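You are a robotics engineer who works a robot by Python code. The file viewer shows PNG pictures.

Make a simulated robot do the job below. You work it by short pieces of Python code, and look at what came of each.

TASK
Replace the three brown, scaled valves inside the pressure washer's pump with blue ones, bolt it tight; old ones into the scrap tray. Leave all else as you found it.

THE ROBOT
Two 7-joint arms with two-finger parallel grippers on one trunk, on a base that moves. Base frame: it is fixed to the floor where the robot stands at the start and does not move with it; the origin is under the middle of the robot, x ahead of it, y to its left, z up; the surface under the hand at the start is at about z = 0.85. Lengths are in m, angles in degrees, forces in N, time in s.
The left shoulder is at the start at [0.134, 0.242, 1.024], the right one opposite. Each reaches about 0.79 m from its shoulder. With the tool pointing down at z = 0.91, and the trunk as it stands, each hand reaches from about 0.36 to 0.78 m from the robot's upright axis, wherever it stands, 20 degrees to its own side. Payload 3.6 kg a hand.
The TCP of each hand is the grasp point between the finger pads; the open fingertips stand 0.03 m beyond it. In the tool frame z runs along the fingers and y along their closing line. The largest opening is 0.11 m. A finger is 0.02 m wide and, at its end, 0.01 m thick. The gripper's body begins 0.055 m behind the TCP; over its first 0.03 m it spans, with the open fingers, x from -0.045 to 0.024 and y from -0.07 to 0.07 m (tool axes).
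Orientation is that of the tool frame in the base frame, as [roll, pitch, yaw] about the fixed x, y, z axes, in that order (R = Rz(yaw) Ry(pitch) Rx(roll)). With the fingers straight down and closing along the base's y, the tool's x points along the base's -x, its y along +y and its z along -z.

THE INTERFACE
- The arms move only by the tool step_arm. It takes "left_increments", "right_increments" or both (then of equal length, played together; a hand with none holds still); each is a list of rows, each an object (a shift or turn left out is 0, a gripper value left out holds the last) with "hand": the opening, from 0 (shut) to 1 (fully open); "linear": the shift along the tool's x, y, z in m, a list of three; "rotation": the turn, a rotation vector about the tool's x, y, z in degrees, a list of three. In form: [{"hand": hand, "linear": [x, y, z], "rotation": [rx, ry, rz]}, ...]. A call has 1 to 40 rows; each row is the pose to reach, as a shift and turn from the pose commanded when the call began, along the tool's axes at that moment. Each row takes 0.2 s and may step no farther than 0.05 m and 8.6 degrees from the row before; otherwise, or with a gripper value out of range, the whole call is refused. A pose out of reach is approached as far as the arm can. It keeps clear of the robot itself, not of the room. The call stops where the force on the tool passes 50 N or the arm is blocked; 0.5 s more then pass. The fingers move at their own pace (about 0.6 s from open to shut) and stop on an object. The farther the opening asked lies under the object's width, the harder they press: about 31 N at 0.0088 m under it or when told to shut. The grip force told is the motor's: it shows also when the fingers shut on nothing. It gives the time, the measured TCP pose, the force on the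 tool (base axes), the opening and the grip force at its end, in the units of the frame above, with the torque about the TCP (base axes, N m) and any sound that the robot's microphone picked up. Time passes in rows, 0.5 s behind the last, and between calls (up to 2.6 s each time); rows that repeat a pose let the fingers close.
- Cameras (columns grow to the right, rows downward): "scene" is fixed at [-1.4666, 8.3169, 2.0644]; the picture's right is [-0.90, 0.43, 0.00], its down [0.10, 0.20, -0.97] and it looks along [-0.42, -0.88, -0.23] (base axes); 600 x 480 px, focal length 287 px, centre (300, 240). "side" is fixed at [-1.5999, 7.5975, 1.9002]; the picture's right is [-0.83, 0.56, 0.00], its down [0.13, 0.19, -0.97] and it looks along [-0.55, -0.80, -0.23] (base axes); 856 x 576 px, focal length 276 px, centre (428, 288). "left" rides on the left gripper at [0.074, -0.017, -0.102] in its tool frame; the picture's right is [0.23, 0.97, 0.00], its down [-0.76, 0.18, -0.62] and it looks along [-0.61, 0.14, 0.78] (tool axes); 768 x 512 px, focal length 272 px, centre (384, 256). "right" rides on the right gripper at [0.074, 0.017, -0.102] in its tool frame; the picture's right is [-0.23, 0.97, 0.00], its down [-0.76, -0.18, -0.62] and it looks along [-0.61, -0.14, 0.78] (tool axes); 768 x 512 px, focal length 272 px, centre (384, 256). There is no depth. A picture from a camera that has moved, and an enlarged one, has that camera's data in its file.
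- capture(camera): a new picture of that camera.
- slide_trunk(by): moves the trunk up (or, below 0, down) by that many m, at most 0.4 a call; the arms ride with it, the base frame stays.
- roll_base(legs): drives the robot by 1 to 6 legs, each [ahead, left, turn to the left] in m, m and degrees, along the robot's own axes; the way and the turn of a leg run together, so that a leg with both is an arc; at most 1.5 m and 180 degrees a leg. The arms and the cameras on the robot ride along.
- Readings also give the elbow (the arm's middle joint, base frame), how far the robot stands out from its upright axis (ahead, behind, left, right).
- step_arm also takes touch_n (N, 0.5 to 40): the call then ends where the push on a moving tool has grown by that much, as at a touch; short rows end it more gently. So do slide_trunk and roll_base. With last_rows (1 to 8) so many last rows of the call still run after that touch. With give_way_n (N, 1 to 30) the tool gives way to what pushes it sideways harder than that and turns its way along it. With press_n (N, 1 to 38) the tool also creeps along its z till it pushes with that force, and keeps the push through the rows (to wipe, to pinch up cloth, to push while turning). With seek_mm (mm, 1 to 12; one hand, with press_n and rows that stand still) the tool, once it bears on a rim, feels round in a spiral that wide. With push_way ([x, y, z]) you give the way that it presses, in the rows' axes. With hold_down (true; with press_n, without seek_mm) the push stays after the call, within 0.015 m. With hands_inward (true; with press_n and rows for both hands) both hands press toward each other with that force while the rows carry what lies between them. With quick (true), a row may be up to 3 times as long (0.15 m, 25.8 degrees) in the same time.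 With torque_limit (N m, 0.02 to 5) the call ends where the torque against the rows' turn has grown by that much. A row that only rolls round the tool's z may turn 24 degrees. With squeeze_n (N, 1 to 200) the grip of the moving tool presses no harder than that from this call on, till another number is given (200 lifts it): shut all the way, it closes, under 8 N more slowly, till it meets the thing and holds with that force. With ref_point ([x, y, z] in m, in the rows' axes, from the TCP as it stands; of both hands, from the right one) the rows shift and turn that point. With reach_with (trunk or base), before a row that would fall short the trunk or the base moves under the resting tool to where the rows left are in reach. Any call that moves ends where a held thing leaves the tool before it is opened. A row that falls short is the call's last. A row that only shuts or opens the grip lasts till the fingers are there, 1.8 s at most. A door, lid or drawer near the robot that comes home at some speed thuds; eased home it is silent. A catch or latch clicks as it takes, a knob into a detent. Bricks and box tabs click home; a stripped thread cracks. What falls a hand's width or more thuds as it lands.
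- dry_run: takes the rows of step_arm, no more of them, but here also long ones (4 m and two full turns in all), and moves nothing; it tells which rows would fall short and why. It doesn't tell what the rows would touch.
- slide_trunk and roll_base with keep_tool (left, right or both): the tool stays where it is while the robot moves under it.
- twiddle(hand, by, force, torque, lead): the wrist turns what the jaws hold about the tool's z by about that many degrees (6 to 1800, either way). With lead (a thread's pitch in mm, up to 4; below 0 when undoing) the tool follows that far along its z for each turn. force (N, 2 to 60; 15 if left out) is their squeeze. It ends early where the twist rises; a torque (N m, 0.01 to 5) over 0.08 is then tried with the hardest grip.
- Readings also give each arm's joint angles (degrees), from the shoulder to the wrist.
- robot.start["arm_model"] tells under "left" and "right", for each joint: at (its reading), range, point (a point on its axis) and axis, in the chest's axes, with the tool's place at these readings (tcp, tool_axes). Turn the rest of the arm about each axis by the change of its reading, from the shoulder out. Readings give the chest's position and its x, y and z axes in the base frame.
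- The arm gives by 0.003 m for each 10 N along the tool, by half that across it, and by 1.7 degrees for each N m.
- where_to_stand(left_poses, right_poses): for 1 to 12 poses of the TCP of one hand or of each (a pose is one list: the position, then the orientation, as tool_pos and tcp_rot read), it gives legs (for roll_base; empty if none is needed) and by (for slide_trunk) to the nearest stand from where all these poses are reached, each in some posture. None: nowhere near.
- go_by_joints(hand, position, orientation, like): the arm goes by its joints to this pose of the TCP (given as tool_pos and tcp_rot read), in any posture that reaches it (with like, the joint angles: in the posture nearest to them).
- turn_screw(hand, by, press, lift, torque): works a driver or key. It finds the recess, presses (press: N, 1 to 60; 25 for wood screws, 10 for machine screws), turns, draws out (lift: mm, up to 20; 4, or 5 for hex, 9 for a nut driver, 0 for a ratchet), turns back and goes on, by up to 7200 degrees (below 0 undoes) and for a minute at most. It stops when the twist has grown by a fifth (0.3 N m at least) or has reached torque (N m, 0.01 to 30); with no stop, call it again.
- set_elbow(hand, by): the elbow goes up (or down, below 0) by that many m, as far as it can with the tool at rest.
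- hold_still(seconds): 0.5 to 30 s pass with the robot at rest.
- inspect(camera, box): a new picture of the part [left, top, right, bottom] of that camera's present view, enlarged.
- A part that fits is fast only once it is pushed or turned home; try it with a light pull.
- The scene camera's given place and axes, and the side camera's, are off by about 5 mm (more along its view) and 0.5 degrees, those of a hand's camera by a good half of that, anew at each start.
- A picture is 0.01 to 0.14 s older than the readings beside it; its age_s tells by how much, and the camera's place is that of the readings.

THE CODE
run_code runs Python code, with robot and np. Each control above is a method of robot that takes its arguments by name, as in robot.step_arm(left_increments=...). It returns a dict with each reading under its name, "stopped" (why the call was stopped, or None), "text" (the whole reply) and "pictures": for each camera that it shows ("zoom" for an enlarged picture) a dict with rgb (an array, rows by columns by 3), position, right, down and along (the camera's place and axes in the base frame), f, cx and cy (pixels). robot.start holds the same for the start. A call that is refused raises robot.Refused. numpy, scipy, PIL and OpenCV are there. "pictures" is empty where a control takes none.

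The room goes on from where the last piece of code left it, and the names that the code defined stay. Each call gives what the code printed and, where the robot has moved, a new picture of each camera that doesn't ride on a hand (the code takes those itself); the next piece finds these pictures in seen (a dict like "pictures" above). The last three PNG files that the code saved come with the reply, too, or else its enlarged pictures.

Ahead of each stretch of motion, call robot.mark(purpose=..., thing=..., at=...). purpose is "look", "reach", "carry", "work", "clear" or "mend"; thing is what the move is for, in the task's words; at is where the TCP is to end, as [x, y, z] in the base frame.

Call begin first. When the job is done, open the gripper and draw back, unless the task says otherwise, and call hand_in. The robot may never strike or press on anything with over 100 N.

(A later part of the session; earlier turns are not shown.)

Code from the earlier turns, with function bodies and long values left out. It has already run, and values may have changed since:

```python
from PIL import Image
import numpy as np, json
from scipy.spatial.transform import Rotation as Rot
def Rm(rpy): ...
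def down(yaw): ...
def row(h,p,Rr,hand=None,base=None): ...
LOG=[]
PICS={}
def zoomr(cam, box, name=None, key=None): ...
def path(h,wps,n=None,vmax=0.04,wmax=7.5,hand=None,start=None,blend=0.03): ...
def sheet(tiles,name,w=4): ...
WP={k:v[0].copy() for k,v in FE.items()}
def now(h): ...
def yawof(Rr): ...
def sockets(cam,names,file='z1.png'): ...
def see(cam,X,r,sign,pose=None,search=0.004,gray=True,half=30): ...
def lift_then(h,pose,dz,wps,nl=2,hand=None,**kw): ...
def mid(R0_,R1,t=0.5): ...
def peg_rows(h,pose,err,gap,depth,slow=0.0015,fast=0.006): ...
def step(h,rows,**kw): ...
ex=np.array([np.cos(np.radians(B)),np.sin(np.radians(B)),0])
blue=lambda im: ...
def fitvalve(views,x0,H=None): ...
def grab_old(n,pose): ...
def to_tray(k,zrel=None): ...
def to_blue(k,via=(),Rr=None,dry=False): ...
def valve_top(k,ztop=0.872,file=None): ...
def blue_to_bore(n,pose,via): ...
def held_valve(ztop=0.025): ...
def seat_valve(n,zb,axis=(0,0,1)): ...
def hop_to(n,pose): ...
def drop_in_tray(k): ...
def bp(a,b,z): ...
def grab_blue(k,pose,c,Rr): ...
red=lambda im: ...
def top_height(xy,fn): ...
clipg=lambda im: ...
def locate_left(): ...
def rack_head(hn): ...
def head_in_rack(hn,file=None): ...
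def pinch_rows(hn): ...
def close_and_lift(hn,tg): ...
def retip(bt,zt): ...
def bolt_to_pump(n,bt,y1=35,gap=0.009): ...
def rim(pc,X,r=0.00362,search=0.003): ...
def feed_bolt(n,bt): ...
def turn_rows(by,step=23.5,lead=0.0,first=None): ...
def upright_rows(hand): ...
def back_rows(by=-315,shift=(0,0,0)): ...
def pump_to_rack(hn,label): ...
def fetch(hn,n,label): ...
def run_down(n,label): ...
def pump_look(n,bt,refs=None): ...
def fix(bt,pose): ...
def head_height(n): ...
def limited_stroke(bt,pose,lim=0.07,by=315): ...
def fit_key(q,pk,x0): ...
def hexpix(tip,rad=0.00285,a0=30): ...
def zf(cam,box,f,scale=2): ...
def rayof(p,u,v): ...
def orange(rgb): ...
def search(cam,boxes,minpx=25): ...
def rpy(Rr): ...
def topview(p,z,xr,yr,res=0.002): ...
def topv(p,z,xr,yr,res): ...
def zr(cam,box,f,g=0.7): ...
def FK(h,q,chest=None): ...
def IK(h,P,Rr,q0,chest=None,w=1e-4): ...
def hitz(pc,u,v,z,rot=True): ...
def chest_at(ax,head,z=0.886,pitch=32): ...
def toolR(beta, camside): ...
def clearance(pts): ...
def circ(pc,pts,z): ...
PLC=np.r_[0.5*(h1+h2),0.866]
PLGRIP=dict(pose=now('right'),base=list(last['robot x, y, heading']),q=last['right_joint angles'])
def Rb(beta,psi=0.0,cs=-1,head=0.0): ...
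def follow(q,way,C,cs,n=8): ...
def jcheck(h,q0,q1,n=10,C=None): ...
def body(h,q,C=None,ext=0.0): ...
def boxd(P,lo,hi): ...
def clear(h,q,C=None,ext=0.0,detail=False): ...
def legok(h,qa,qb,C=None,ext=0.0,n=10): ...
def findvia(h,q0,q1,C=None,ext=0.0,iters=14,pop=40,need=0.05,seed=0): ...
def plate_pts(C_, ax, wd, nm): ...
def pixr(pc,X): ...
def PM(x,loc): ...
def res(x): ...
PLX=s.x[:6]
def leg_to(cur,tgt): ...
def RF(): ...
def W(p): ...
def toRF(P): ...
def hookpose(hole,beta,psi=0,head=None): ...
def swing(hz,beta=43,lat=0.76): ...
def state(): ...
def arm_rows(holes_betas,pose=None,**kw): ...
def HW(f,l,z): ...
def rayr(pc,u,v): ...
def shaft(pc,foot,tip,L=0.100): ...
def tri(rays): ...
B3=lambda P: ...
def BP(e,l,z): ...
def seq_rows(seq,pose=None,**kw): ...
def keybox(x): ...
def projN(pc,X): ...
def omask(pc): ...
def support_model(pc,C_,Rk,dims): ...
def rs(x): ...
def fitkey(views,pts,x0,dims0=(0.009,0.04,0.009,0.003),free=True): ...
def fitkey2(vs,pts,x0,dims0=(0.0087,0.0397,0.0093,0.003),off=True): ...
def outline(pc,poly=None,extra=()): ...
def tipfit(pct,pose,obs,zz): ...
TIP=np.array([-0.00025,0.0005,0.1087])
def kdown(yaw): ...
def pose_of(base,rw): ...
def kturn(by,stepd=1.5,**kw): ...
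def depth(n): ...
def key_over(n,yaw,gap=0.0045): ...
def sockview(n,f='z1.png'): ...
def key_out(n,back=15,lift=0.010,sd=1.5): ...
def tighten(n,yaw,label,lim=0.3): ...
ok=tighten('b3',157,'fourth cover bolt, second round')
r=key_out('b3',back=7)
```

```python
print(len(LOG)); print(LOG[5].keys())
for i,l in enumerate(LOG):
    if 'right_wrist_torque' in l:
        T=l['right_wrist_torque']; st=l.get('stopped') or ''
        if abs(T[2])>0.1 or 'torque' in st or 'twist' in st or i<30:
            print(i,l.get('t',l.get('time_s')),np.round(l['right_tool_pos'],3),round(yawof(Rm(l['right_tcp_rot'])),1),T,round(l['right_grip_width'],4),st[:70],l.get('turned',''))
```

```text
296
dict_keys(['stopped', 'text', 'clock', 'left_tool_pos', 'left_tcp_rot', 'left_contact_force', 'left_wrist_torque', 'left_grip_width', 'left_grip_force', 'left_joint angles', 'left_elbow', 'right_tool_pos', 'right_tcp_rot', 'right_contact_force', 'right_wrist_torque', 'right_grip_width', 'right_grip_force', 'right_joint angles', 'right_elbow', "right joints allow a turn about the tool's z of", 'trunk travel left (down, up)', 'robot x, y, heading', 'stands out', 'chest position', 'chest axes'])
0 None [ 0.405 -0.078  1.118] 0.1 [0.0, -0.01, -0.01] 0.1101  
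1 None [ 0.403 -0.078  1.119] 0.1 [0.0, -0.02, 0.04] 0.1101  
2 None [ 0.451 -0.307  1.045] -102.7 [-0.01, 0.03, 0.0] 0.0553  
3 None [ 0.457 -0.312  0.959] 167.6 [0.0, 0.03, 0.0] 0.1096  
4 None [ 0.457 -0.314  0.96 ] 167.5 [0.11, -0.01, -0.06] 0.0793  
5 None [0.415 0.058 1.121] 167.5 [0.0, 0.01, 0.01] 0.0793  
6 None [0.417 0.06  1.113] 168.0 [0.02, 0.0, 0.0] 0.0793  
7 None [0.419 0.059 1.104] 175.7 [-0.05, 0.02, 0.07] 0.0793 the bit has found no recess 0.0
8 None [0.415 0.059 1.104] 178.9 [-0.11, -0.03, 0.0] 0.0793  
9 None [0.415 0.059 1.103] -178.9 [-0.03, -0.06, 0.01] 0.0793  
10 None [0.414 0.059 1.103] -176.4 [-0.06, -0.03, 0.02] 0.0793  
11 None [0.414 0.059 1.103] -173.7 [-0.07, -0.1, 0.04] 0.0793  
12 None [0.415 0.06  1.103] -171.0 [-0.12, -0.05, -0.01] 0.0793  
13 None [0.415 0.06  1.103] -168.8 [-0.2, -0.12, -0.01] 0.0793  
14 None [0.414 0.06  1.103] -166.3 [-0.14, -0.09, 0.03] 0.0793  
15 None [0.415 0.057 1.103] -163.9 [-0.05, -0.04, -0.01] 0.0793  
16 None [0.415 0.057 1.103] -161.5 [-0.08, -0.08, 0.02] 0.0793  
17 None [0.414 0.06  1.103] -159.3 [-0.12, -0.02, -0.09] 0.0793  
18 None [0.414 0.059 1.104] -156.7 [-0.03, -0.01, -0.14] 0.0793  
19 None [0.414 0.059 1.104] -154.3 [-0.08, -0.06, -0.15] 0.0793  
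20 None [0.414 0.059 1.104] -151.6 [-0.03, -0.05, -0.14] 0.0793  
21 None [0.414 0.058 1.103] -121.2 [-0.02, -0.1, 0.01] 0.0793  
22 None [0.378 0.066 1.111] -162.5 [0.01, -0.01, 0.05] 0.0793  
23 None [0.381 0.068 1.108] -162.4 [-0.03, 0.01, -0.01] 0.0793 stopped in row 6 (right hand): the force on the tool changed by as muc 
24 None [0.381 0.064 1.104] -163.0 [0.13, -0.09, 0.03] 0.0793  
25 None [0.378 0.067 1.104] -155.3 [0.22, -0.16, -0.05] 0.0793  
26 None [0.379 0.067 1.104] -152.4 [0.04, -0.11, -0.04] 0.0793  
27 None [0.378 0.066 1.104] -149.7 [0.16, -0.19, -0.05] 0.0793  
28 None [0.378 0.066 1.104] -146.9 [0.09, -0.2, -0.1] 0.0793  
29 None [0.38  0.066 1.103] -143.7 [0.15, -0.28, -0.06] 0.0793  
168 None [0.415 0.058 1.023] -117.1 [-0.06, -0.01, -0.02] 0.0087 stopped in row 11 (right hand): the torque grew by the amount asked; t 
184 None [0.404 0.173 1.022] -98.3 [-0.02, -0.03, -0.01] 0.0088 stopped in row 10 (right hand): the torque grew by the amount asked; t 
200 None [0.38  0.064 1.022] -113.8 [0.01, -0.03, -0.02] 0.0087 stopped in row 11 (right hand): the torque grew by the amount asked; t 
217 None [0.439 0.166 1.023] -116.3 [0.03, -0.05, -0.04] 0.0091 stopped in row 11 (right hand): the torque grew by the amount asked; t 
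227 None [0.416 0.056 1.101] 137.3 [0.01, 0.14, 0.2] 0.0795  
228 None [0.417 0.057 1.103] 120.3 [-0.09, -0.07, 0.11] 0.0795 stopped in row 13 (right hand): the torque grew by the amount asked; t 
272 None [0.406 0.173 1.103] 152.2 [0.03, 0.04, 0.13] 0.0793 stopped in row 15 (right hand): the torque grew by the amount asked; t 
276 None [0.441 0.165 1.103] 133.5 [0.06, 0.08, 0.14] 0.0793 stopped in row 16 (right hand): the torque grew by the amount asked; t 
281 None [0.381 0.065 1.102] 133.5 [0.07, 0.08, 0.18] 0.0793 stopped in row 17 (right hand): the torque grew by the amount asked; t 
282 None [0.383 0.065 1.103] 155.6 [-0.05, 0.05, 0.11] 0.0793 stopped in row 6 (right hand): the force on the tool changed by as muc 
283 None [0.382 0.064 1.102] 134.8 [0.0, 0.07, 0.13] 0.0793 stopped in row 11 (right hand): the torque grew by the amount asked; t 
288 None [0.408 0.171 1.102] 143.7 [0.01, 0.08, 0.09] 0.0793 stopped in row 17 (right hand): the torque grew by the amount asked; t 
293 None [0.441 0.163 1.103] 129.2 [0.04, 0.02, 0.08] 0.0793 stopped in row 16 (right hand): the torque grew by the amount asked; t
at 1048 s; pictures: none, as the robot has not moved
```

```python
for i in list(range(29,60))+list(range(222,232))+list(range(268,296)):
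    l=LOG[i]
    if 'right_wrist_torque' in l:
        T=l['right_wrist_torque']; st=l.get('stopped') or ''
        print(i,round(l['clock'],1),np.round(l['right_tool_pos'],3),round(yawof(Rm(l['right_tcp_rot'])),1),T,l['right_contact_force'],round(l['right_grip_width'],4),st[:70])
```

```text
29 113.5 [0.38  0.066 1.103] -143.7 [0.15, -0.28, -0.06] [2.9, 1.7, 7.0] 0.0793 
30 113.9 [0.38  0.066 1.103] -140.9 [0.18, -0.16, -0.08] [1.9, 0.7, 5.6] 0.0793 
31 114.4 [0.38  0.065 1.103] -137.7 [0.23, -0.18, -0.01] [1.3, 2.0, 5.5] 0.0793 
32 114.9 [0.378 0.065 1.102] -134.8 [0.22, -0.1, 0.03] [1.1, 2.1, 6.3] 0.0793 
33 115.3 [0.378 0.065 1.102] -131.4 [0.18, -0.13, 0.0] [1.8, 1.6, 5.3] 0.0793 
34 115.9 [0.378 0.065 1.104] -128.4 [0.19, -0.14, -0.02] [2.2, 1.9, 5.7] 0.0793 
35 116.5 [0.377 0.066 1.104] -125.5 [0.01, -0.24, -0.01] [2.4, -0.6, 6.0] 0.0793 
36 117.1 [0.379 0.066 1.103] -122.5 [0.02, -0.23, 0.02] [1.8, 1.0, 6.7] 0.0793 
37 117.5 [0.38  0.064 1.103] -119.6 [0.15, -0.16, -0.03] [1.3, 1.4, 6.0] 0.0793 
38 117.9 [0.38  0.064 1.103] -116.7 [0.22, -0.2, -0.03] [1.1, 2.0, 5.9] 0.0793 
39 120.2 [0.403 0.172 1.11 ] -162.0 [0.01, 0.0, 0.01] [0.2, 0.0, -0.4] 0.0793 
40 122.2 [0.403 0.174 1.103] -161.9 [-0.04, 0.01, 0.02] [-0.2, -0.1, -1.0] 0.0793 stopped in row 6 (right hand): the force on the tool changed by as muc
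41 124.1 [0.403 0.173 1.103] -106.7 [-0.24, -0.19, -0.02] [2.1, -1.9, -1.9] 0.0793 
42 126.8 [0.439 0.166 1.113] -162.8 [0.0, 0.0, -0.01] [0.2, 0.5, -0.6] 0.0793 
43 128.7 [0.437 0.165 1.104] -162.7 [0.09, -0.08, -0.01] [1.1, -0.1, 3.2] 0.0793 
44 130.4 [0.438 0.164 1.103] -107.9 [0.08, -0.04, -0.01] [0.0, 0.2, 3.9] 0.0793 
45 134.1 [ 0.453 -0.312  1.004] 168.0 [-0.02, 0.0, 0.0] [-0.6, 0.5, -0.3] 0.0793 
46 135.7 [ 0.456 -0.312  0.994] 168.1 [0.0, -0.05, 0.02] [0.5, 0.1, -0.6] 0.0793 stopped in row 5 (right hand): the force on the tool changed by as muc
47 138.9 [ 0.452 -0.313  0.987] 167.9 [0.07, -0.12, -0.02] [0.9, 1.0, -0.8] 0.0793 
48 140.8 [ 0.454 -0.312  0.959] 167.9 [0.0, -0.01, -0.03] [0.0, -0.9, 1.5] 0.0793 
49 141.5 [ 0.453 -0.311  0.958] 167.9 [-0.01, 0.03, 0.02] [0.5, 0.1, -0.1] 0.1041 
50 144.9 [0.416 0.058 1.041] -132.3 [0.03, 0.0, 0.01] [0.1, 0.3, -0.3] 0.022 
51 146.2 [0.415 0.058 1.022] -132.0 [0.02, 0.01, 0.03] [-0.6, -0.5, 0.5] 0.0189 
52 212.4 [0.416 0.058 1.025] 29.3 [-0.02, 0.0, -0.01] [-0.2, -0.3, -0.1] 0.0168 
53 250.9 [0.416 0.059 1.031] 30.0 [0.01, 0.02, 0.01] [-0.3, 0.4, -0.3] 0.009 it has come off its thread and is still held
54 253.2 [0.416 0.057 1.124] 30.0 [-0.03, -0.01, -0.01] [-0.7, 0.0, -0.9] 0.0086 
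55 257.6 [ 0.494 -0.131  1.004] -102.1 [0.01, -0.03, 0.01] [-0.4, 0.1, 0.1] 0.0086 
56 259.6 [ 0.497 -0.128  0.994] -102.5 [-0.03, -0.01, 0.01] [0.0, 0.0, 0.4] 0.0086 stopped in row 8 (right hand): the force on the tool changed by as muc
57 260.3 [ 0.495 -0.129  0.994] -102.5 [-0.01, -0.02, 0.03] [0.1, 0.0, -0.6] 0.0086 
58 263.6 [ 0.496 -0.13   0.96 ] -102.5 [-0.01, 0.01, -0.01] [0.1, -0.5, 0.6] 0.0086 stopped in row 12 (right hand): the force on the tool changed by as mu
59 264.1 [ 0.493 -0.129  0.958] -102.5 [-0.01, -0.01, 0.0] [-0.8, -0.2, 0.5] 0.0195 
222 787.9 [0.418 0.057 1.11 ] -139.0 [-0.02, -0.01, -0.01] [1.0, 0.1, 0.0] 0.0795 
223 789.7 [0.415 0.058 1.103] -139.1 [-0.15, 0.16, -0.02] [-0.8, -1.1, -1.0] 0.0795 stopped in row 6 (right hand): the force on the tool changed by as muc
224 796.1 [0.416 0.059 1.105] 176.4 [0.01, -0.03, 0.01] [0.6, -0.1, -1.4] 0.0795 
225 797.0 [0.417 0.058 1.11 ] 160.8 [0.01, 0.02, 0.02] [0.1, -0.1, -1.1] 0.0795 
226 798.9 [0.417 0.058 1.102] 161.0 [0.04, 0.11, 0.02] [-1.3, 0.1, 1.4] 0.0795 stopped in row 6 (right hand): the force on the tool changed by as muc
227 803.7 [0.416 0.056 1.101] 137.3 [0.01, 0.14, 0.2] [-1.4, 0.9, 10.9] 0.0795 
228 808.3 [0.417 0.057 1.103] 120.3 [-0.09, -0.07, 0.11] [-0.9, 0.4, 0.9] 0.0795 stopped in row 13 (right hand): the torque grew by the amount asked; t
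229 810.7 [0.41  0.137 1.114] 161.0 [-0.03, 0.0, -0.01] [0.4, 0.5, -0.4] 0.0001 stopped in row 10 (right hand): the held thing left the tool; the comm
230 816.0 [ 0.361 -0.001  1.22 ] -110.0 [0.01, -0.01, 0.02] [-0.2, -0.5, 0.0] 0.1092 
231 818.6 [ 0.017 -0.001  1.221] -110.0 [0.0, 0.0, 0.02] [-1.0, 0.0, 0.3] 0.1092 
268 973.2 [ 0.465 -0.04   1.178] -161.4 [0.11, -0.01, 0.03] [-0.3, 2.5, 0.9] 0.0793 
269 976.5 [ 0.459 -0.064  1.238] -156.0 [-0.03, 0.02, -0.06] [1.0, 0.0, -1.0] 0.0793 
270 980.1 [0.407 0.17  1.112] -179.7 [0.01, 0.0, 0.01] [0.2, 0.2, -0.2] 0.0793 
271 982.2 [0.407 0.173 1.103] -179.8 [0.0, 0.03, 0.03] [0.0, -1.0, 1.3] 0.0793 stopped in row 7 (right hand): the force on the tool changed by as muc
272 988.0 [0.406 0.173 1.103] 152.2 [0.03, 0.04, 0.13] [0.4, -1.2, 1.6] 0.0793 stopped in row 15 (right hand): the torque grew by the amount asked; t
273 989.8 [0.407 0.173 1.113] 167.0 [-0.02, 0.01, -0.02] [0.1, -0.1, 0.3] 0.0793 
274 990.9 [0.441 0.165 1.112] 163.7 [-0.03, 0.06, 0.01] [0.6, -0.3, -0.6] 0.0793 
275 992.9 [0.441 0.163 1.104] 163.8 [0.06, 0.05, 0.03] [-0.6, 1.4, -0.4] 0.0793 stopped in row 7 (right hand): the force on the tool changed by as muc
276 999.3 [0.441 0.165 1.103] 133.5 [0.06, 0.08, 0.14] [0.8, -0.6, 1.6] 0.0793 stopped in row 16 (right hand): the torque grew by the amount asked; t
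277 1000.9 [0.441 0.164 1.103] 148.4 [0.03, -0.05, -0.02] [0.2, -0.7, -1.6] 0.0793 stopped in row 6 (right hand): the force on the tool changed by as muc
278 1002.7 [0.442 0.164 1.111] 156.1 [0.01, 0.03, -0.01] [0.0, 0.4, -0.7] 0.0793 
279 1004.4 [0.383 0.066 1.111] 164.8 [0.02, 0.01, 0.0] [-0.2, -0.8, -1.0] 0.0793 
280 1005.8 [0.382 0.066 1.104] 164.8 [-0.05, 0.12, 0.01] [-0.5, -1.1, 3.5] 0.0793 
281 1013.1 [0.381 0.065 1.102] 133.5 [0.07, 0.08, 0.18] [-0.8, -1.5, 1.3] 0.0793 stopped in row 17 (right hand): the torque grew by the amount asked; t
282 1014.7 [0.383 0.065 1.103] 155.6 [-0.05, 0.05, 0.11] [-0.1, -1.3, -1.6] 0.0793 stopped in row 6 (right hand): the force on the tool changed by as muc
283 1019.8 [0.382 0.064 1.102] 134.8 [0.0, 0.07, 0.13] [0.5, -2.1, 0.7] 0.0793 stopped in row 11 (right hand): the torque grew by the amount asked; t
284 1021.0 [0.382 0.066 1.103] 140.9 [0.0, 0.05, 0.04] [-1.1, 0.5, -1.2] 0.0793 
285 1023.3 [0.382 0.066 1.113] 147.6 [-0.02, -0.03, -0.04] [-0.5, -0.2, -0.7] 0.0793 
286 1025.0 [0.409 0.17  1.111] 172.7 [0.03, 0.0, 0.01] [0.0, -0.3, -1.5] 0.0793 
287 1026.4 [0.407 0.171 1.103] 172.9 [0.04, 0.0, 0.0] [-0.6, -0.7, 5.6] 0.0793 
288 1031.8 [0.408 0.171 1.102] 143.7 [0.01, 0.08, 0.09] [0.0, -0.5, -1.4] 0.0793 stopped in row 17 (right hand): the torque grew by the amount asked; t
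289 1033.4 [0.408 0.171 1.103] 151.2 [0.02, 0.02, 0.01] [0.2, 0.4, 2.0] 0.0793 
290 1035.7 [0.406 0.171 1.113] 158.0 [0.01, -0.03, 0.01] [-0.2, -0.7, -0.3] 0.0793 
291 1036.9 [0.44  0.165 1.11 ] 157.1 [-0.02, 0.02, 0.0] [0.1, 0.1, 0.5] 0.0793 
292 1038.3 [0.442 0.166 1.104] 157.1 [0.04, -0.05, 0.01] [0.7, -0.4, 2.5] 0.0793 
293 1043.9 [0.441 0.163 1.103] 129.2 [0.04, 0.02, 0.08] [-1.5, -0.6, 0.6] 0.0793 stopped in row 16 (right hand): the torque grew by the amount asked; t
294 1045.5 [0.442 0.163 1.103] 136.7 [-0.01, 0.06, -0.02] [-0.5, -0.2, 1.5] 0.0793 
295 1047.7 [0.442 0.163 1.112] 143.5 [0.02, -0.05, 0.01] [0.9, 0.0, -0.5] 0.0793
at 1048 s; pictures: none, as the robot has not moved
```

```python
pose=now('right'); Rr=kdown(167.7)
tgt=WP['kh']+[0,0,0.010]-Rr@TIP
rows=lift_then('right',pose,0.012,[(np.array([0.445,0.10,1.140]),mid(pose[1],Rr,0.3)),(np.array([0.452,-0.12,1.125]),mid(pose[1],Rr,0.8)),(tgt+[0,0.0,0.035],Rr),(tgt,Rr)],nl=1,vmax=0.04)
print(len(rows),tgt); d=robot.dry_run(right_increments=rows); print(d['text'][:500])
```

```text
16 [ 0.4565 -0.3137  1.0037]
every row is in reach
at 1048 s; pictures: scene, side
```

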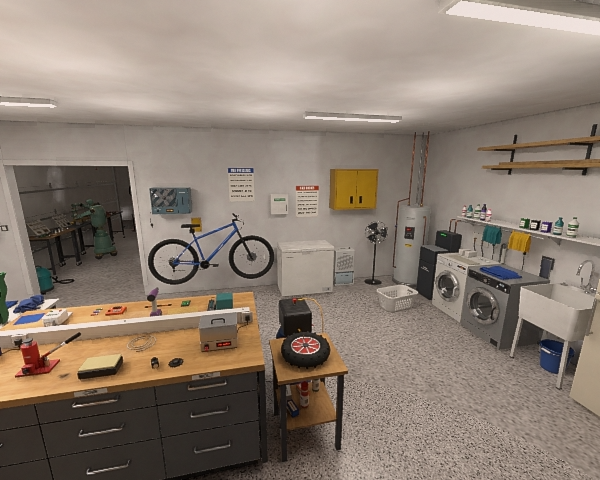

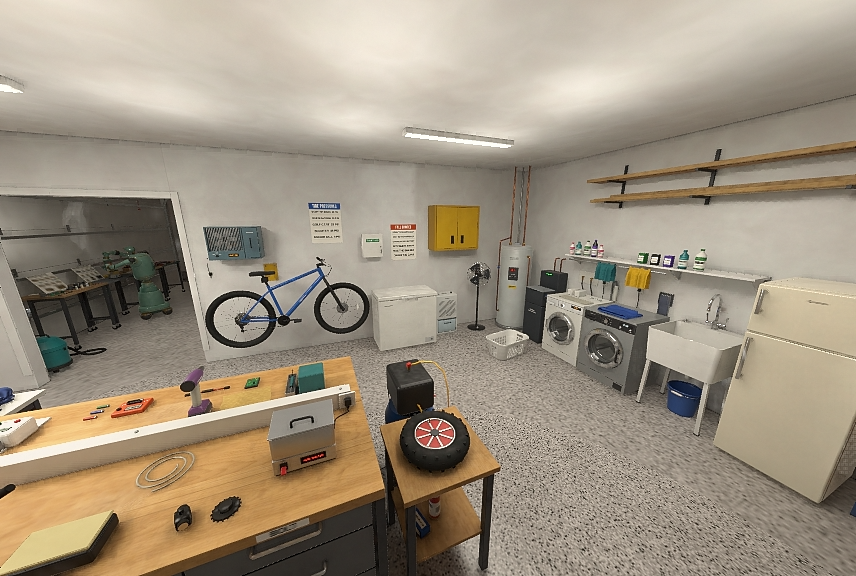

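```python
robot.mark(purpose='carry',thing='hex key back to its rack',at=(tgt-[0,0,0.045]).tolist())
r=step('right',rows)
pose=now('right'); print(pose[0]+pose[1]@TIP)
zoomr('right',[347,330,419,378],'z1.png')
ims=[]
for n,rr in (('h3',0.0035),('h2',0.0035),('kh',0.0035)):
    c,rr_,res,im=see('right',WP[n],rr,-1,pose); print(n,c,(c-WP[n])*1e3,rr_,res); ims.append(im)
sheet(ims,'z2.png',3)
zr('right',[0,0,768,512],'z3.png')
```

```text
z 1.0046 yaw 167.9 F [-1.4, 0.8, -0.8] T [-0.03, 0.0, 0.01] q7 7 w 0.0793   | off mm [ 2.  -0.2  0.4] deg [-0.02  0.27 -0.11]
[ 0.4555 -0.3135  0.8954]
h3 [ 0.4675 -0.2513  0.8851] [ 0.0332 -0.5422  0.    ] 0.0031798360499582724 0.014374007399518005
h2 [ 0.4765 -0.2102  0.8851] [ 0.0709 -0.4676  0.    ] 0.0031861731415738673 0.013492664003745799
kh [ 0.4537 -0.3139  0.885 ] [-0.2596 -0.629   0.    ] 0.003189763350326477 0.020653871973473494
at 1051 s; pictures: scene, side, z1.png, z2.png, z3.png
```

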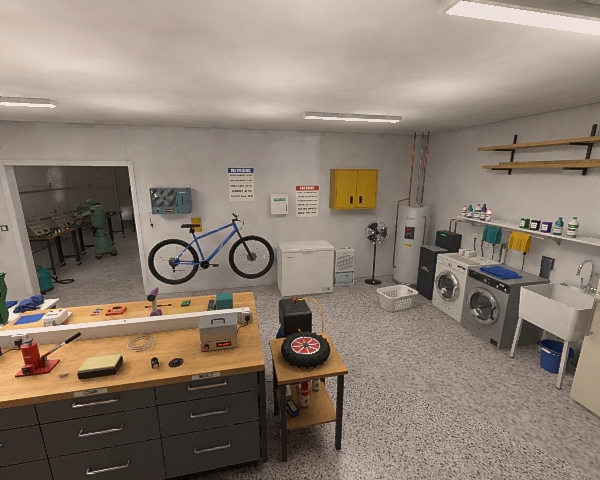

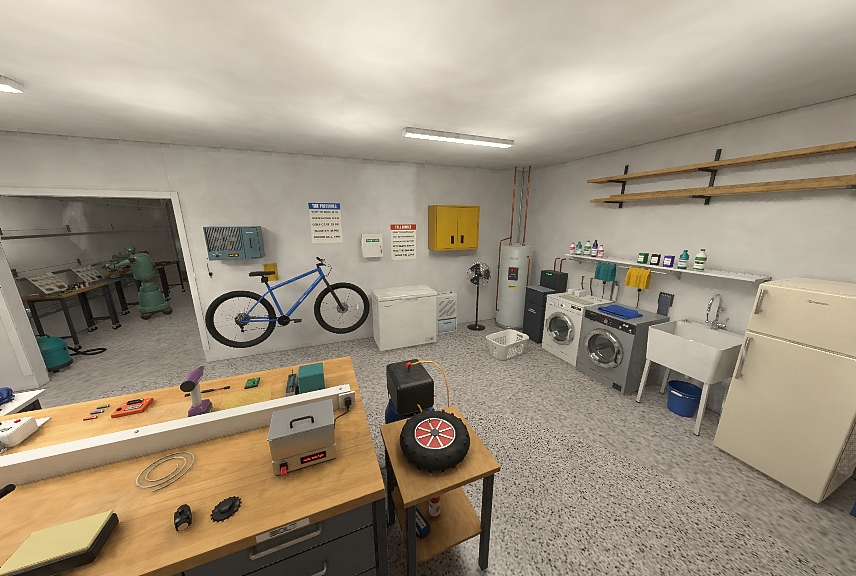

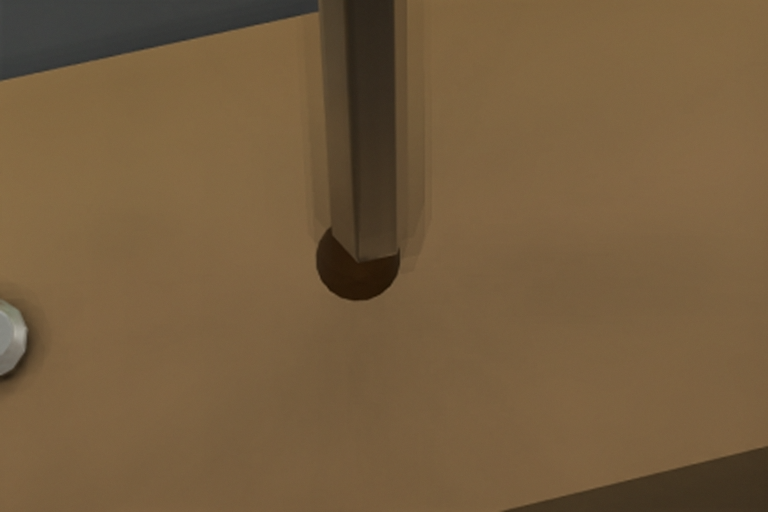

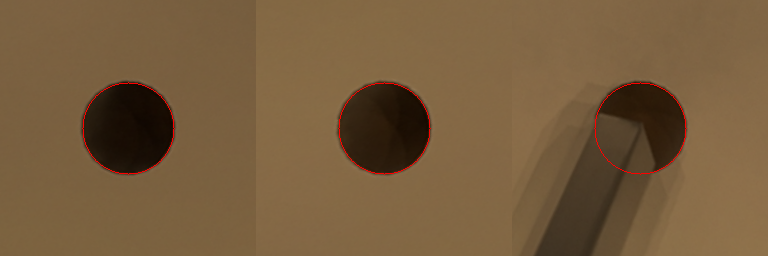

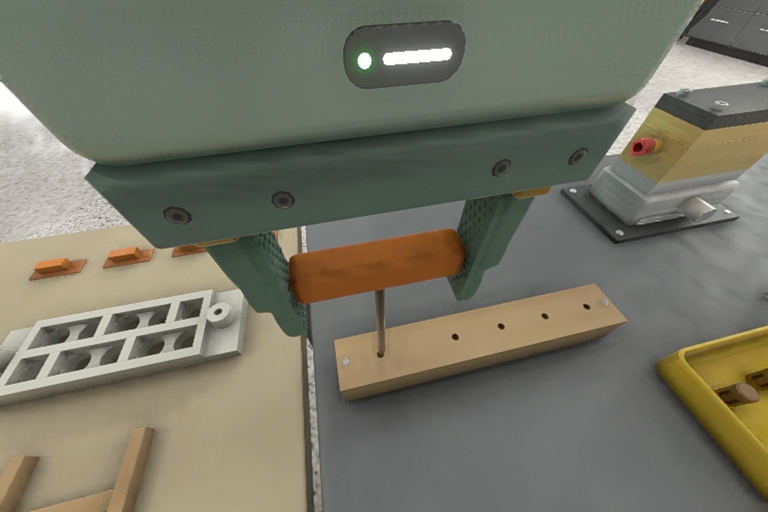

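```python
pose=now('right'); c,rr_,res,im=see('right',WP['kh'],0.0032,-1,pose); tip=pose[0]+pose[1]@TIP
err=c-tip; print(err*1e3)
rows=[row('right',pose[0]+np.r_[err[:2]*u,-z],pose[1],base=pose) for u,z in ((0.5,0.003),(1,0.006),(1,0.008))]
r=step('right',rows,touch_n=3)
pose=now('right'); c,rr_,res,im=see('right',WP['kh'],0.0032,-1,pose); tip=pose[0]+pose[1]@TIP
err=c-tip; print(err*1e3,rr_,res)
zoomr('right',[362,340,404,368],'z1.png')
```

```text
[ -1.7968  -0.3688 -10.3841]
z 0.9953 yaw 167.9 F [-0.6, 0.2, 0.1] T [0.01, -0.01, -0.03] q7 8 w 0.0793   | off mm [-0.3  0.6  0.1] deg [ 0.09 -0.04 -0.02]
[ 0.5228  0.5385 -2.5194] 0.0032104845943325398 0.029815795002875907
at 1053 s; pictures: scene, side, z1.png
```

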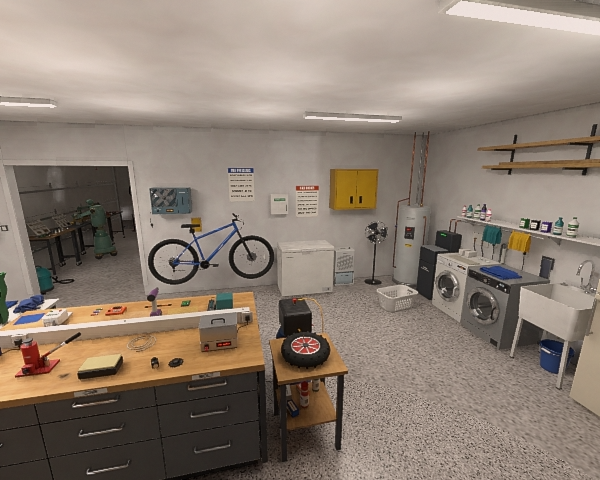

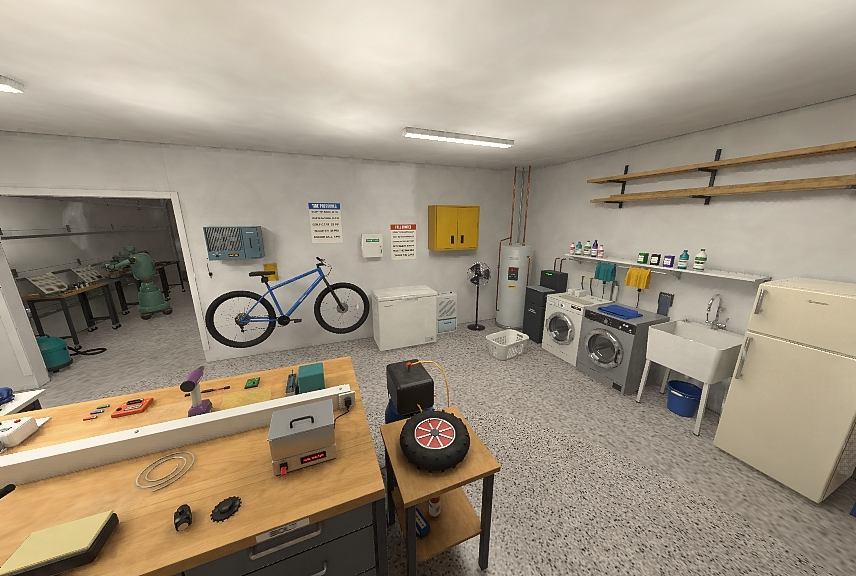

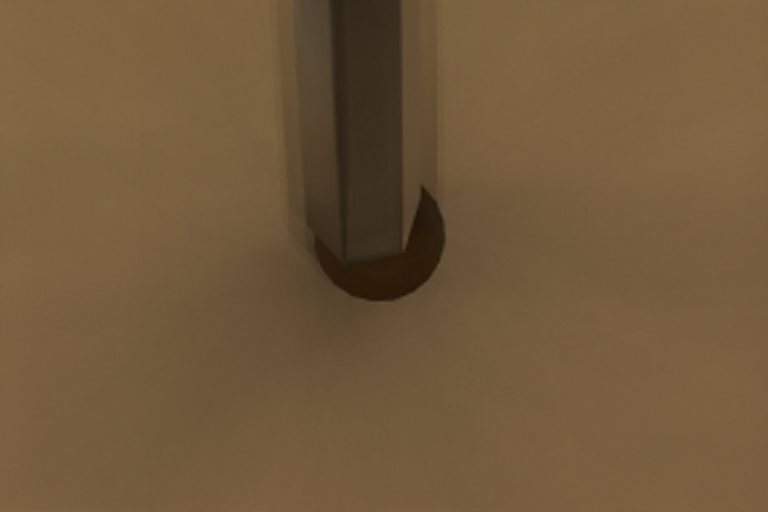

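```python
rows=peg_rows('right',pose,err,0.0025,0.0355,slow=0.0012)
r=step('right',rows,touch_n=4)
pose=now('right'); tip=pose[0]+pose[1]@TIP; print('tip',tip,pose[0])
zoomr('right',[347,300,419,378],'z1.png')
```

```text
z 0.9589 yaw 167.9 F [0.7, 0.4, -0.4] T [-0.01, -0.01, 0.02] q7 11 w 0.0793   | off mm [-1.6 -1.4  0.8] deg [-0.02 -0.01  0.1 ]
tip [ 0.4524 -0.314   0.8503] [ 0.4554 -0.3144  0.959 ]
at 1056 s; pictures: scene, side, z1.png
```

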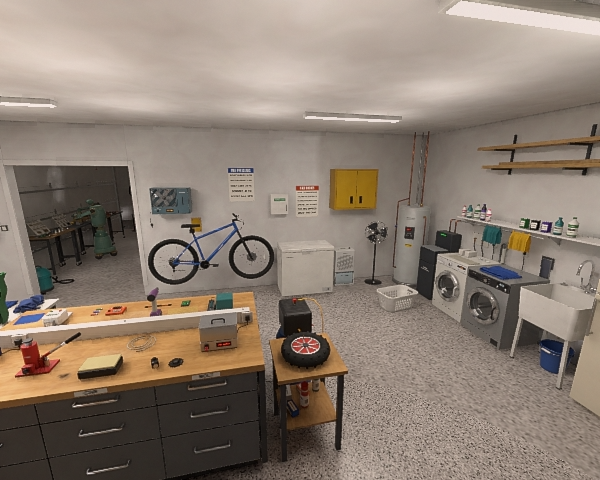

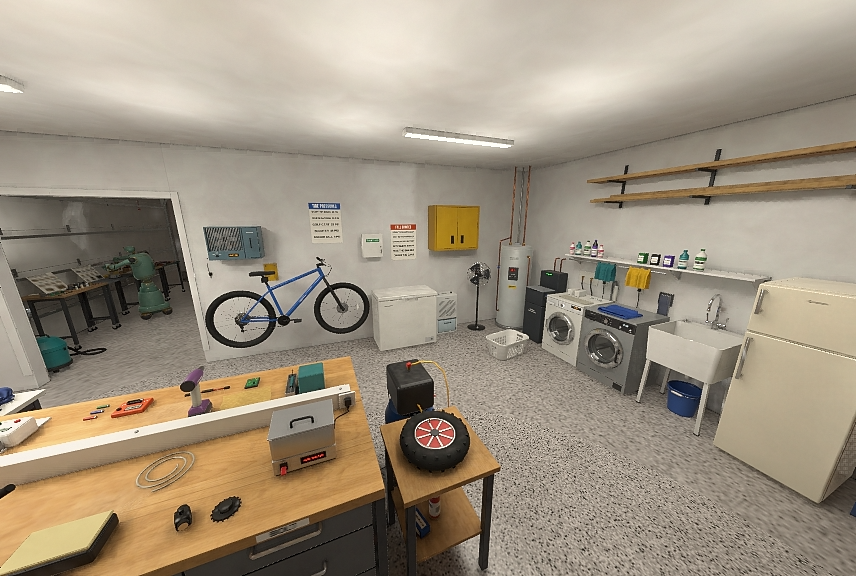

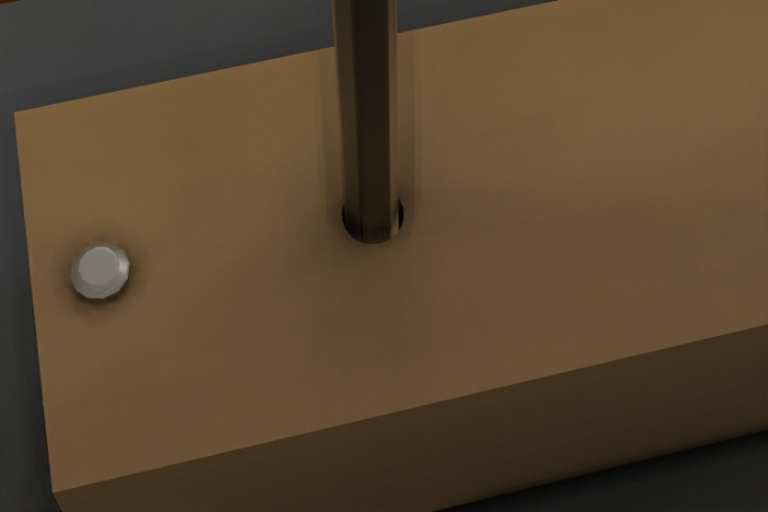

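```python
for i in range(238,272):
    l=LOG[i]
    if 'right_tool_pos' in l:
        print(i,round(l['clock']),'R',np.round(l['right_tool_pos'],3),np.round(l['right_tcp_rot']),round(l['right_grip_width'],4),np.round(l['right_joint angles']),'| L',np.round(l['left_tool_pos'],3),np.round(l['left_tcp_rot']),round(l['left_grip_width'],4),np.round(l['left_joint angles']),l['robot x, y, heading'],round(l['chest position'][2],3))
print(PLGRIP,PLX,PLC)
```

```text
238 846 R [ 0.6  -0.12  1.2 ] [-180.   32. -102.] 0.0 [ 95.  40. -84.  67. -94.  92. 100.] | L [0.41  0.431 1.088] [ 180.    0. -102.] 0.0769 [ 107.   67. -114.  116. -118.   93.  -82.] [0.0141, 0.1021, 0.2] 1.318
239 850 R [ 0.599 -0.12   1.2  ] [-180.   32. -102.] 0.0 [ 94.  40. -82.  67. -95.  92. 100.] | L [0.159 0.6   0.999] [180.   0. 145.] 0.11 [ -14.  127.  -58.  130. -120.   11. -171.] [0.0141, 0.1021, 0.1] 1.32
240 853 R [ 0.598 -0.12   1.052] [-180.   32. -102.] 0.0 [  95.   47.  -74.   81. -101.   94.  107.] | L [0.158 0.6   0.851] [180.   0. 145.] 0.11 [  -2.  127.  -69.  133. -140.   10. -157.] [0.014, 0.1021, 0.2] 1.171
241 856 R [ 0.458 -0.546  0.944] [ 180.    0. -102.] 0.0974 [  95.   77.  -91.   60. -120.  103.   53.] | L [0.159 0.599 0.85 ] [180.   0. 145.] 0.11 [  -2.  127.  -69.  133. -140.   10. -157.] [0.0141, 0.1021, 0.2] 1.171
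242 859 R [ 0.447 -0.548  0.886] [-180.    0. -102.] 0.0863 [  85.   77.  -90.   60. -112.   91.   58.] | L [0.159 0.599 0.85 ] [180.   0. 145.] 0.11 [  -2.  127.  -69.  133. -140.   10. -157.] [0.0141, 0.1021, 0.2] 1.171
243 860 R [ 0.45  -0.548  0.885] [ 180.   -0. -102.] 0.0675 [  85.   77.  -90.   60. -113.   91.   58.] | L [0.159 0.599 0.85 ] [180.   0. 145.] 0.11 [  -2.  127.  -69.  133. -140.   10. -157.] [0.0141, 0.1021, 0.2] 1.171
244 862 R [ 0.448 -0.548  0.906] [ 180.   -0. -102.] 0.0675 [  88.   78.  -90.   61. -116.   95.   57.] | L [0.159 0.599 0.85 ] [180.   0. 145.] 0.11 [  -2.  127.  -69.  133. -140.   10. -157.] [0.0141, 0.1021, 0.2] 1.171
245 864 R [ 0.448 -0.548  0.905] [ 180.   -0. -102.] 0.0675 [  92.   78.  -95.   61. -114.   94.   58.] | L [0.242 0.46  1.076] [153.  -8. -25.] 0.11 [ 47. 133. -43. 137. -58.  82. -48.] [0.0141, 0.1021, 0.2] 1.17
246 871 R [ 0.545 -0.117  1.161] [-180.    0.  -60.] 0.0675 [ 121.   37.  -88.   83. -125.  135.   58.] | L [0.478 0.028 1.139] [90. -0. 30.] 0.0325 [ 118.   27. -114.  125.  -13.  -44.   48.] [0.0141, 0.1021, 0.2] 1.169
247 873 R [ 0.545 -0.117  1.161] [-180.    0.  -60.] 0.0675 [ 121.   37.  -88.   83. -125.  135.   58.] | L [ 0.503 -0.015  1.143] [90. -0. 30.] 0.0216 [ 116.   19. -112.  115.  -13.  -42.   48.] [0.0141, 0.1021, 0.2] 1.169
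248 874 R [ 0.546 -0.116  1.16 ] [-180.   -0.  -60.] 0.0675 [ 121.   37.  -88.   83. -125.  135.   58.] | L [ 0.504 -0.014  1.139] [90. -0. 30.] 0.0046 [ 116.   19. -112.  115.  -13.  -42.   48.] [0.0141, 0.1021, 0.2] 1.169
249 876 R [ 0.555 -0.135  1.229] [-180.   -0.  -60.] 0.0933 [ 132.   32.  -96.   69. -124.  142.   44.] | L [ 0.504 -0.014  1.139] [90. -0. 30.] 0.0046 [ 116.   19. -112.  115.  -13.  -42.   48.] [0.0141, 0.1021, 0.2] 1.169
250 882 R [-0.724 -0.15   1.23 ] [-180.   -0. -161.] 0.0933 [ 132.   32.  -96.   69. -124.  142.   44.] | L [-0.597 -0.121  1.141] [ 90.   0. -71.] 0.0046 [ 116.   19. -112.  115.  -13.  -42.   48.] [-0.3914, 0.344, -100.6] 1.168
251 886 R [-0.725 -0.149  0.949] [-180.   -0. -161.] 0.0933 [ 159.   47.  -90.  101. -116.  145.   62.] | L [-0.597 -0.12   0.86 ] [ 91.   0. -71.] 0.0046 [100.  17. -77. 137.  22. -67.  -5.] [-0.3914, 0.344, -100.6] 0.887
252 894 R [-0.723 -0.149  0.948] [-180.   -0. -161.] 0.0933 [ 159.   47.  -90.  101. -116.  145.   62.] | L [0.192 0.02  0.239] [-134.   -0. -101.] 0.0046 [   5.   38.  -20.   52.  -13.  -48. -112.] [-0.3914, 0.3439, -100.6] 0.886
253 895 R [-0.723 -0.149  0.948] [-180.   -0. -161.] 0.0933 [ 159.   47.  -90.  101. -116.  145.   62.] | L [0.192 0.02  0.239] [-134.   -0. -101.] 0.0046 [   6.   19.   23.   51.  -35.  -33. -146.] [-0.3914, 0.3439, -100.6] 0.887
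254 897 R [-0.502 -0.241  0.949] [-180.   -0. -161.] 0.0933 [ 159.   47.  -90.  101. -116.  145.   62.] | L [ 0.412 -0.07   0.24 ] [-134.   -0. -101.] 0.0046 [   6.   19.   23.   51.  -35.  -34. -146.] [-0.1695, 0.2517, -100.5] 0.888
255 900 R [-0.39  -0.277  0.949] [-180.   -0. -161.] 0.0933 [ 159.   47.  -90.  101. -116.  145.   62.] | L [ 0.525 -0.106  0.238] [-134.   -0. -101.] 0.0046 [   6.   19.   23.   51.  -35.  -33. -146.] [-0.0588, 0.2097, -100.5] 0.887
256 902 R [-0.39  -0.277  0.949] [-180.   -0. -161.] 0.0933 [ 159.   47.  -90.  101. -116.  145.   62.] | L [ 0.519 -0.152  0.247] [-133.   -0. -100.] 0.0046 [  10.   19.   22.   53.  -29.  -40. -150.] [-0.0589, 0.2097, -100.5] 0.887
257 904 R [-0.39  -0.277  0.949] [-180.   -0. -161.] 0.0933 [ 159.   47.  -90.  101. -116.  145.   62.] | L [ 0.52  -0.152  0.226] [-133.   -0. -100.] 0.0046 [  16.   20.   19.   41.  -39.  -34. -141.] [-0.0589, 0.2097, -100.5] 0.887
258 906 R [-0.39  -0.277  0.949] [-180.   -0. -161.] 0.0933 [ 159.   47.  -90.  101. -116.  145.   62.] | L [ 0.539 -0.158  0.218] [-143.    0. -101.] 0.0046 [  18.   29.    9.   33.  -11.  -27. -160.] [-0.0589, 0.2097, -100.5] 0.886
259 907 R [-0.447 -0.268  0.948] [-180.   -0. -161.] 0.0933 [ 159.   47.  -90.  101. -116.  145.   62.] | L [ 0.484 -0.149  0.219] [-143.    0. -101.] 0.0046 [  18.   29.    9.   34.  -11.  -27. -160.] [-0.1117, 0.2207, -100.6] 0.887
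260 915 R [-0.805 -0.198  0.949] [-180.   -0. -161.] 0.0933 [ 159.   47.  -90.  101. -116.  145.   62.] | L [ 0.127 -0.085  0.218] [-143.    0. -101.] 0.0046 [  18.   29.    9.   34.  -11.  -27. -160.] [-0.4701, 0.2889, -101.0] 0.887
261 921 R [-0.804 -0.198  0.949] [-180.   -0. -161.] 0.0933 [ 159.   47.  -90.  101. -116.  145.   62.] | L [ 0.067 -0.073  0.268] [ 168.    0. -101.] 0.0046 [  50.   62. -115.   44.    2.   38.  -98.] [-0.47, 0.2889, -101.0] 0.887
262 928 R [-0.804 -0.198  0.949] [-180.   -0. -161.] 0.0933 [ 159.   47.  -90.  101. -116.  145.   62.] | L [-0.43  -0.329  0.647] [ 85.   0. -66.] 0.0046 [  80.   63.  -88.  112.   49.   34. -100.] [-0.47, 0.2889, -101.0] 0.885
263 933 R [-0.805 -0.199  1.232] [-180.   -0. -161.] 0.0933 [ 137.   31. -106.   68. -112.  134.   48.] | L [-0.43  -0.331  0.931] [ 85.  -0. -66.] 0.0046 [ 53.  45. -66.  82.   3.  34. -52.] [-0.47, 0.2888, -101.0] 1.17
264 937 R [-0.764 -0.142  1.238] [-135.  -23.  -73.] 0.1014 [113.  54. -73.  88. -75. 107. -25.] | L [-0.477 -0.158  1.117] [ 83.  -0. -92.] 0.0046 [ 76.  60. -76. 122.  -2.  26. -24.] [-0.47, 0.2889, -101.0] 1.17
265 963 R [ 0.297 -0.066  1.239] [-135.  -23.   30.] 0.1014 [113.  54. -73.  88. -75. 107. -25.] | L [0.253 0.218 1.117] [83. -0. 10.] 0.0046 [ 76.  60. -76. 122.  -2.  26. -24.] [-0.1865, 0.1272, 1.4] 1.171
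266 968 R [ 0.488 -0.102  1.239] [-135.  -23.   28.] 0.1014 [113.  54. -73.  88. -75. 107. -25.] | L [0.451 0.181 1.117] [83. -0.  8.] 0.0046 [ 76.  60. -77. 122.  -2.  26. -24.] [0.0072, 0.1102, -0.2] 1.171
267 972 R [ 0.47  -0.039  1.18 ] [-136.  -31.   20.] 0.1014 [104.  59. -70. 112. -77.  76.   0.] | L [0.451 0.181 1.117] [84. -0.  8.] 0.0046 [ 77.  61. -77. 122.  -2.  26. -23.] [0.0071, 0.1102, -0.1] 1.171
268 973 R [ 0.465 -0.04   1.178] [-137.  -33.   19.] 0.0793 [104.  61. -70. 115. -79.  73.   4.] | L [0.451 0.181 1.116] [84.  0.  8.] 0.0046 [ 77.  61. -78. 122.  -2.  26. -23.] [0.0071, 0.1102, -0.1] 1.171
269 976 R [ 0.459 -0.064  1.238] [-150.  -26.   24.] 0.0793 [119.  55. -73. 106. -85.  97.  -1.] | L [0.451 0.182 1.117] [84. -0.  8.] 0.0046 [ 76.  61. -77. 122.  -2.  26. -24.] [0.0071, 0.1102, -0.1] 1.171
270 980 R [0.407 0.17  1.112] [180.   1.   0.] 0.0793 [125.   2. -92.  91. -98. 108.  53.] | L [0.429 0.469 1.1  ] [90.  0. 55.] 0.0046 [ 70. 111. -82. 131.  44.  30. -67.] [0.0071, 0.1102, -0.2] 1.168
271 982 R [0.407 0.173 1.103] [180.   1.   0.] 0.0793 [124.   1. -92.  90. -99. 107.  54.] | L [0.429 0.47  1.1  ] [90.  0. 55.] 0.0046 [ 70. 111. -82. 131.  44.  30. -67.] [0.0071, 0.1102, -0.1] 1.168
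{'pose': (array([ 0.4495, -0.5472,  0.8856]), array([[-0.212 , -0.9773, -0.0015],
       [-0.9773,  0.212 , -0.0057],
       [ 0.0059,  0.0003, -1.    ]])), 'base': [0.0141, 0.1021, 0.2], 'q': [85.2, 76.7, -90.3, 59.7, -112.9, 90.9, 58.2]} [-0.014  -0.0004  0.1093  0.0038  0.0076  0.0008] [ 0.4482 -0.5459  0.866 ]
at 1056 s; pictures: none, as the robot has not moved
```

```python
zr('left',[0,0,768,512],'z1.png')
def showp(k,f):
    p=PICS[k]; Image.fromarray(np.asarray(p['rgb']).astype(np.uint8)).rotate(180).save(f); print(k,p['tool'][0],yawof(p['tool'][1]),p.get('open'))
showp('PL1','z2.png'); showp('PL4','z3.png')
print([k for k in PICS if k.startswith('PL')])
```

```text
PL1 [ 0.4581 -0.5465  0.9445] 77.80000000000001 0.0974
PL4 [ 0.4485 -0.5484  0.9057] 77.8 0.0675
['PL1', 'PL1a', 'PL1b', 'PL2', 'PL3', 'PL4']
at 1056 s; pictures: z1.png, z2.png, z3.png
```

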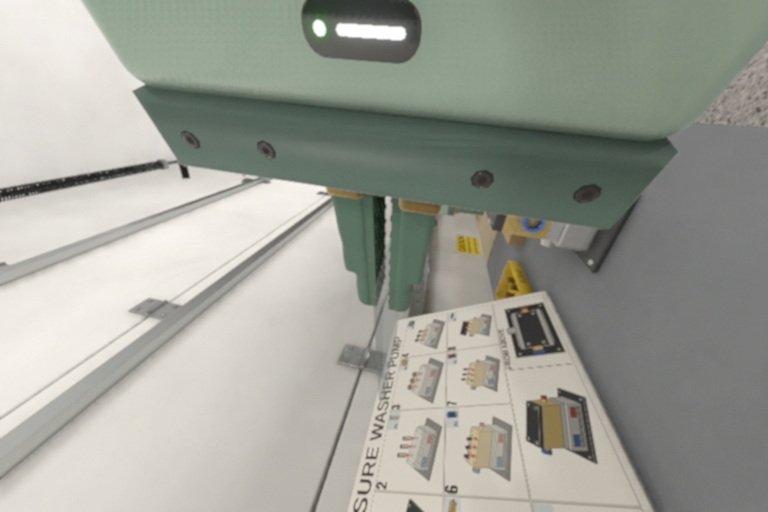

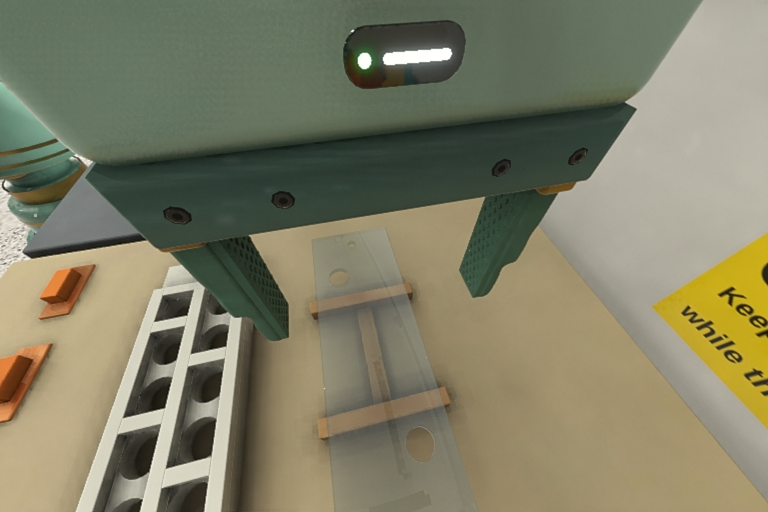

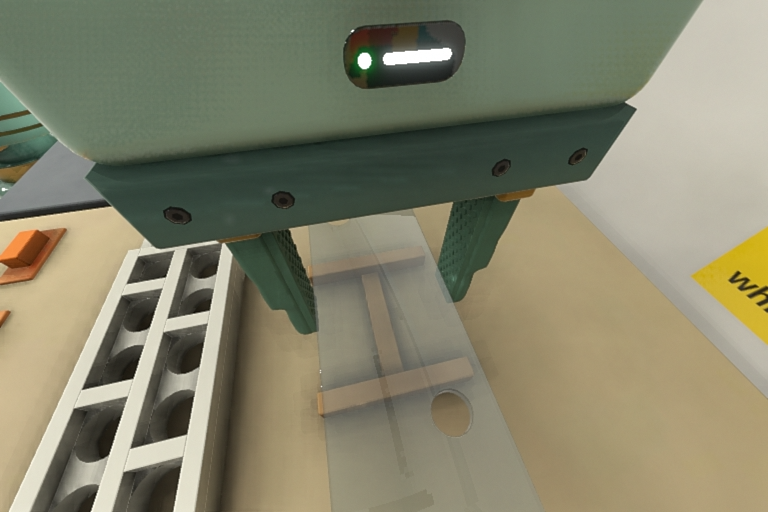

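```python
pr=now('right'); pl=now('left')
RL=Rb(180,30,-1); TL=np.array([0.500,-0.008,1.14])
PC=TL+RL@PLX[:3]; RR=down(120); print('plate centre',PC)
hov=PC+[0,0,0.085]
rr=[{'hand':0.95},{'hand':0.95}]+lift_then('right',pr,0.05,[(np.array([0.475,-0.29,1.15]),mid(pr[1],RR,0.35)),(hov+[-0.02,-0.04,0.01],mid(pr[1],RR,0.9)),(hov,RR)],nl=2,hand=0.95,vmax=0.04,n=12)
for r_ in rr[6:]: r_['hand']=0.87
lr=path('left',[(np.array([0.44,0.36,1.14]),mid(pl[1],RL,0.25)),(TL,RL)],start=pl,n=18)
rr=rr+[dict(rr[-1]) for _ in range(len(lr)-len(rr))]
def poses(rows,base):
    return [(base[0]+base[1]@np.array(r_.get('linear',[0,0,0])),base[1]@Rot.from_rotvec(r_.get('rotation',[0,0,0]),degrees=True).as_matrix()) for r_ in rows]
gp=np.array([[x,y,z] for x in(-0.01,0.01) for y in(-0.06,0.06) for z in(0.03,0,-0.03)]+[[x,y,z] for x in(-0.05,0.03,0.1) for y in(-0.08,0,0.08) for z in(-0.06,-0.12,-0.2)])
pp=np.array([[PLX[0]+x,0,PLX[2]+z] for x in(-0.034,0,0.034) for z in np.linspace(-0.105,0.105,15)])
for (a,A),(b,Bm) in zip(poses(rr,pr),poses(lr,pl)):
    G=a+gp@A.T; P_=b+pp@Bm.T; GL=b+gp@Bm.T
    print(np.round(a,3),np.round(b,3),'plate-hand %.3f hand-hand %.3f'%(np.linalg.norm(G[:,None]-P_[None],axis=2).min(),np.linalg.norm(G[:,None]-GL[None],axis=2).min()),'far ex %.3f'%(P_@ex).max())
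print(robot.dry_run(right_increments=rr,left_increments=lr)['text'][:600])
```

```text
plate centre [ 0.5425 -0.1097  1.1396]
[ 0.455 -0.314  0.959] [0.43  0.46  1.102] plate-hand 0.545 hand-hand 0.662 far ex 0.528
[ 0.455 -0.314  0.959] [0.433 0.435 1.112] plate-hand 0.517 hand-hand 0.636 far ex 0.534
[ 0.455 -0.314  0.984] [0.435 0.407 1.122] plate-hand 0.485 hand-hand 0.608 far ex 0.540
[ 0.455 -0.314  1.009] [0.438 0.379 1.132] plate-hand 0.453 hand-hand 0.579 far ex 0.546
[ 0.457 -0.312  1.02 ] [0.442 0.351 1.139] plate-hand 0.420 hand-hand 0.548 far ex 0.554
[ 0.461 -0.307  1.051] [0.446 0.322 1.14 ] plate-hand 0.381 hand-hand 0.512 far ex 0.562
[ 0.466 -0.301  1.084] [0.451 0.293 1.14 ] plate-hand 0.339 hand-hand 0.474 far ex 0.570
[ 0.471 -0.296  1.118] [0.456 0.263 1.14 ] plate-hand 0.301 hand-hand 0.438 far ex 0.579
[ 0.476 -0.284  1.148] [0.461 0.234 1.14 ] plate-hand 0.262 hand-hand 0.396 far ex 0.587
[ 0.485 -0.26   1.168] [0.465 0.205 1.14 ] plate-hand 0.214 hand-hand 0.343 far ex 0.595
[ 0.495 -0.232  1.185] [0.47  0.175 1.14 ] plate-hand 0.165 hand-hand 0.290 far ex 0.603
[ 0.504 -0.204  1.202] [0.475 0.146 1.14 ] plate-hand 0.110 hand-hand 0.240 far ex 0.610
[ 0.514 -0.176  1.219] [0.48  0.117 1.14 ] plate-hand 0.068 hand-hand 0.198 far ex 0.618
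[ 0.524 -0.147  1.231] [0.484 0.087 1.14 ] plate-hand 0.062 hand-hand 0.164 far ex 0.626
[ 0.538 -0.12   1.227] [0.489 0.058 1.14 ] plate-hand 0.059 hand-hand 0.132 far ex 0.633
[ 0.543 -0.11   1.225] [0.494 0.029 1.14 ] plate-hand 0.055 hand-hand 0.107 far ex 0.640
[ 0.543 -0.11   1.225] [0.498 0.002 1.14 ] plate-hand 0.059 hand-hand 0.085 far ex 0.647
[ 0.543 -0.11   1.225] [ 0.5   -0.008  1.14 ] plate-hand 0.061 hand-hand 0.078 far ex 0.649
every row is in reach
at 1056 s; pictures: scene, side
```

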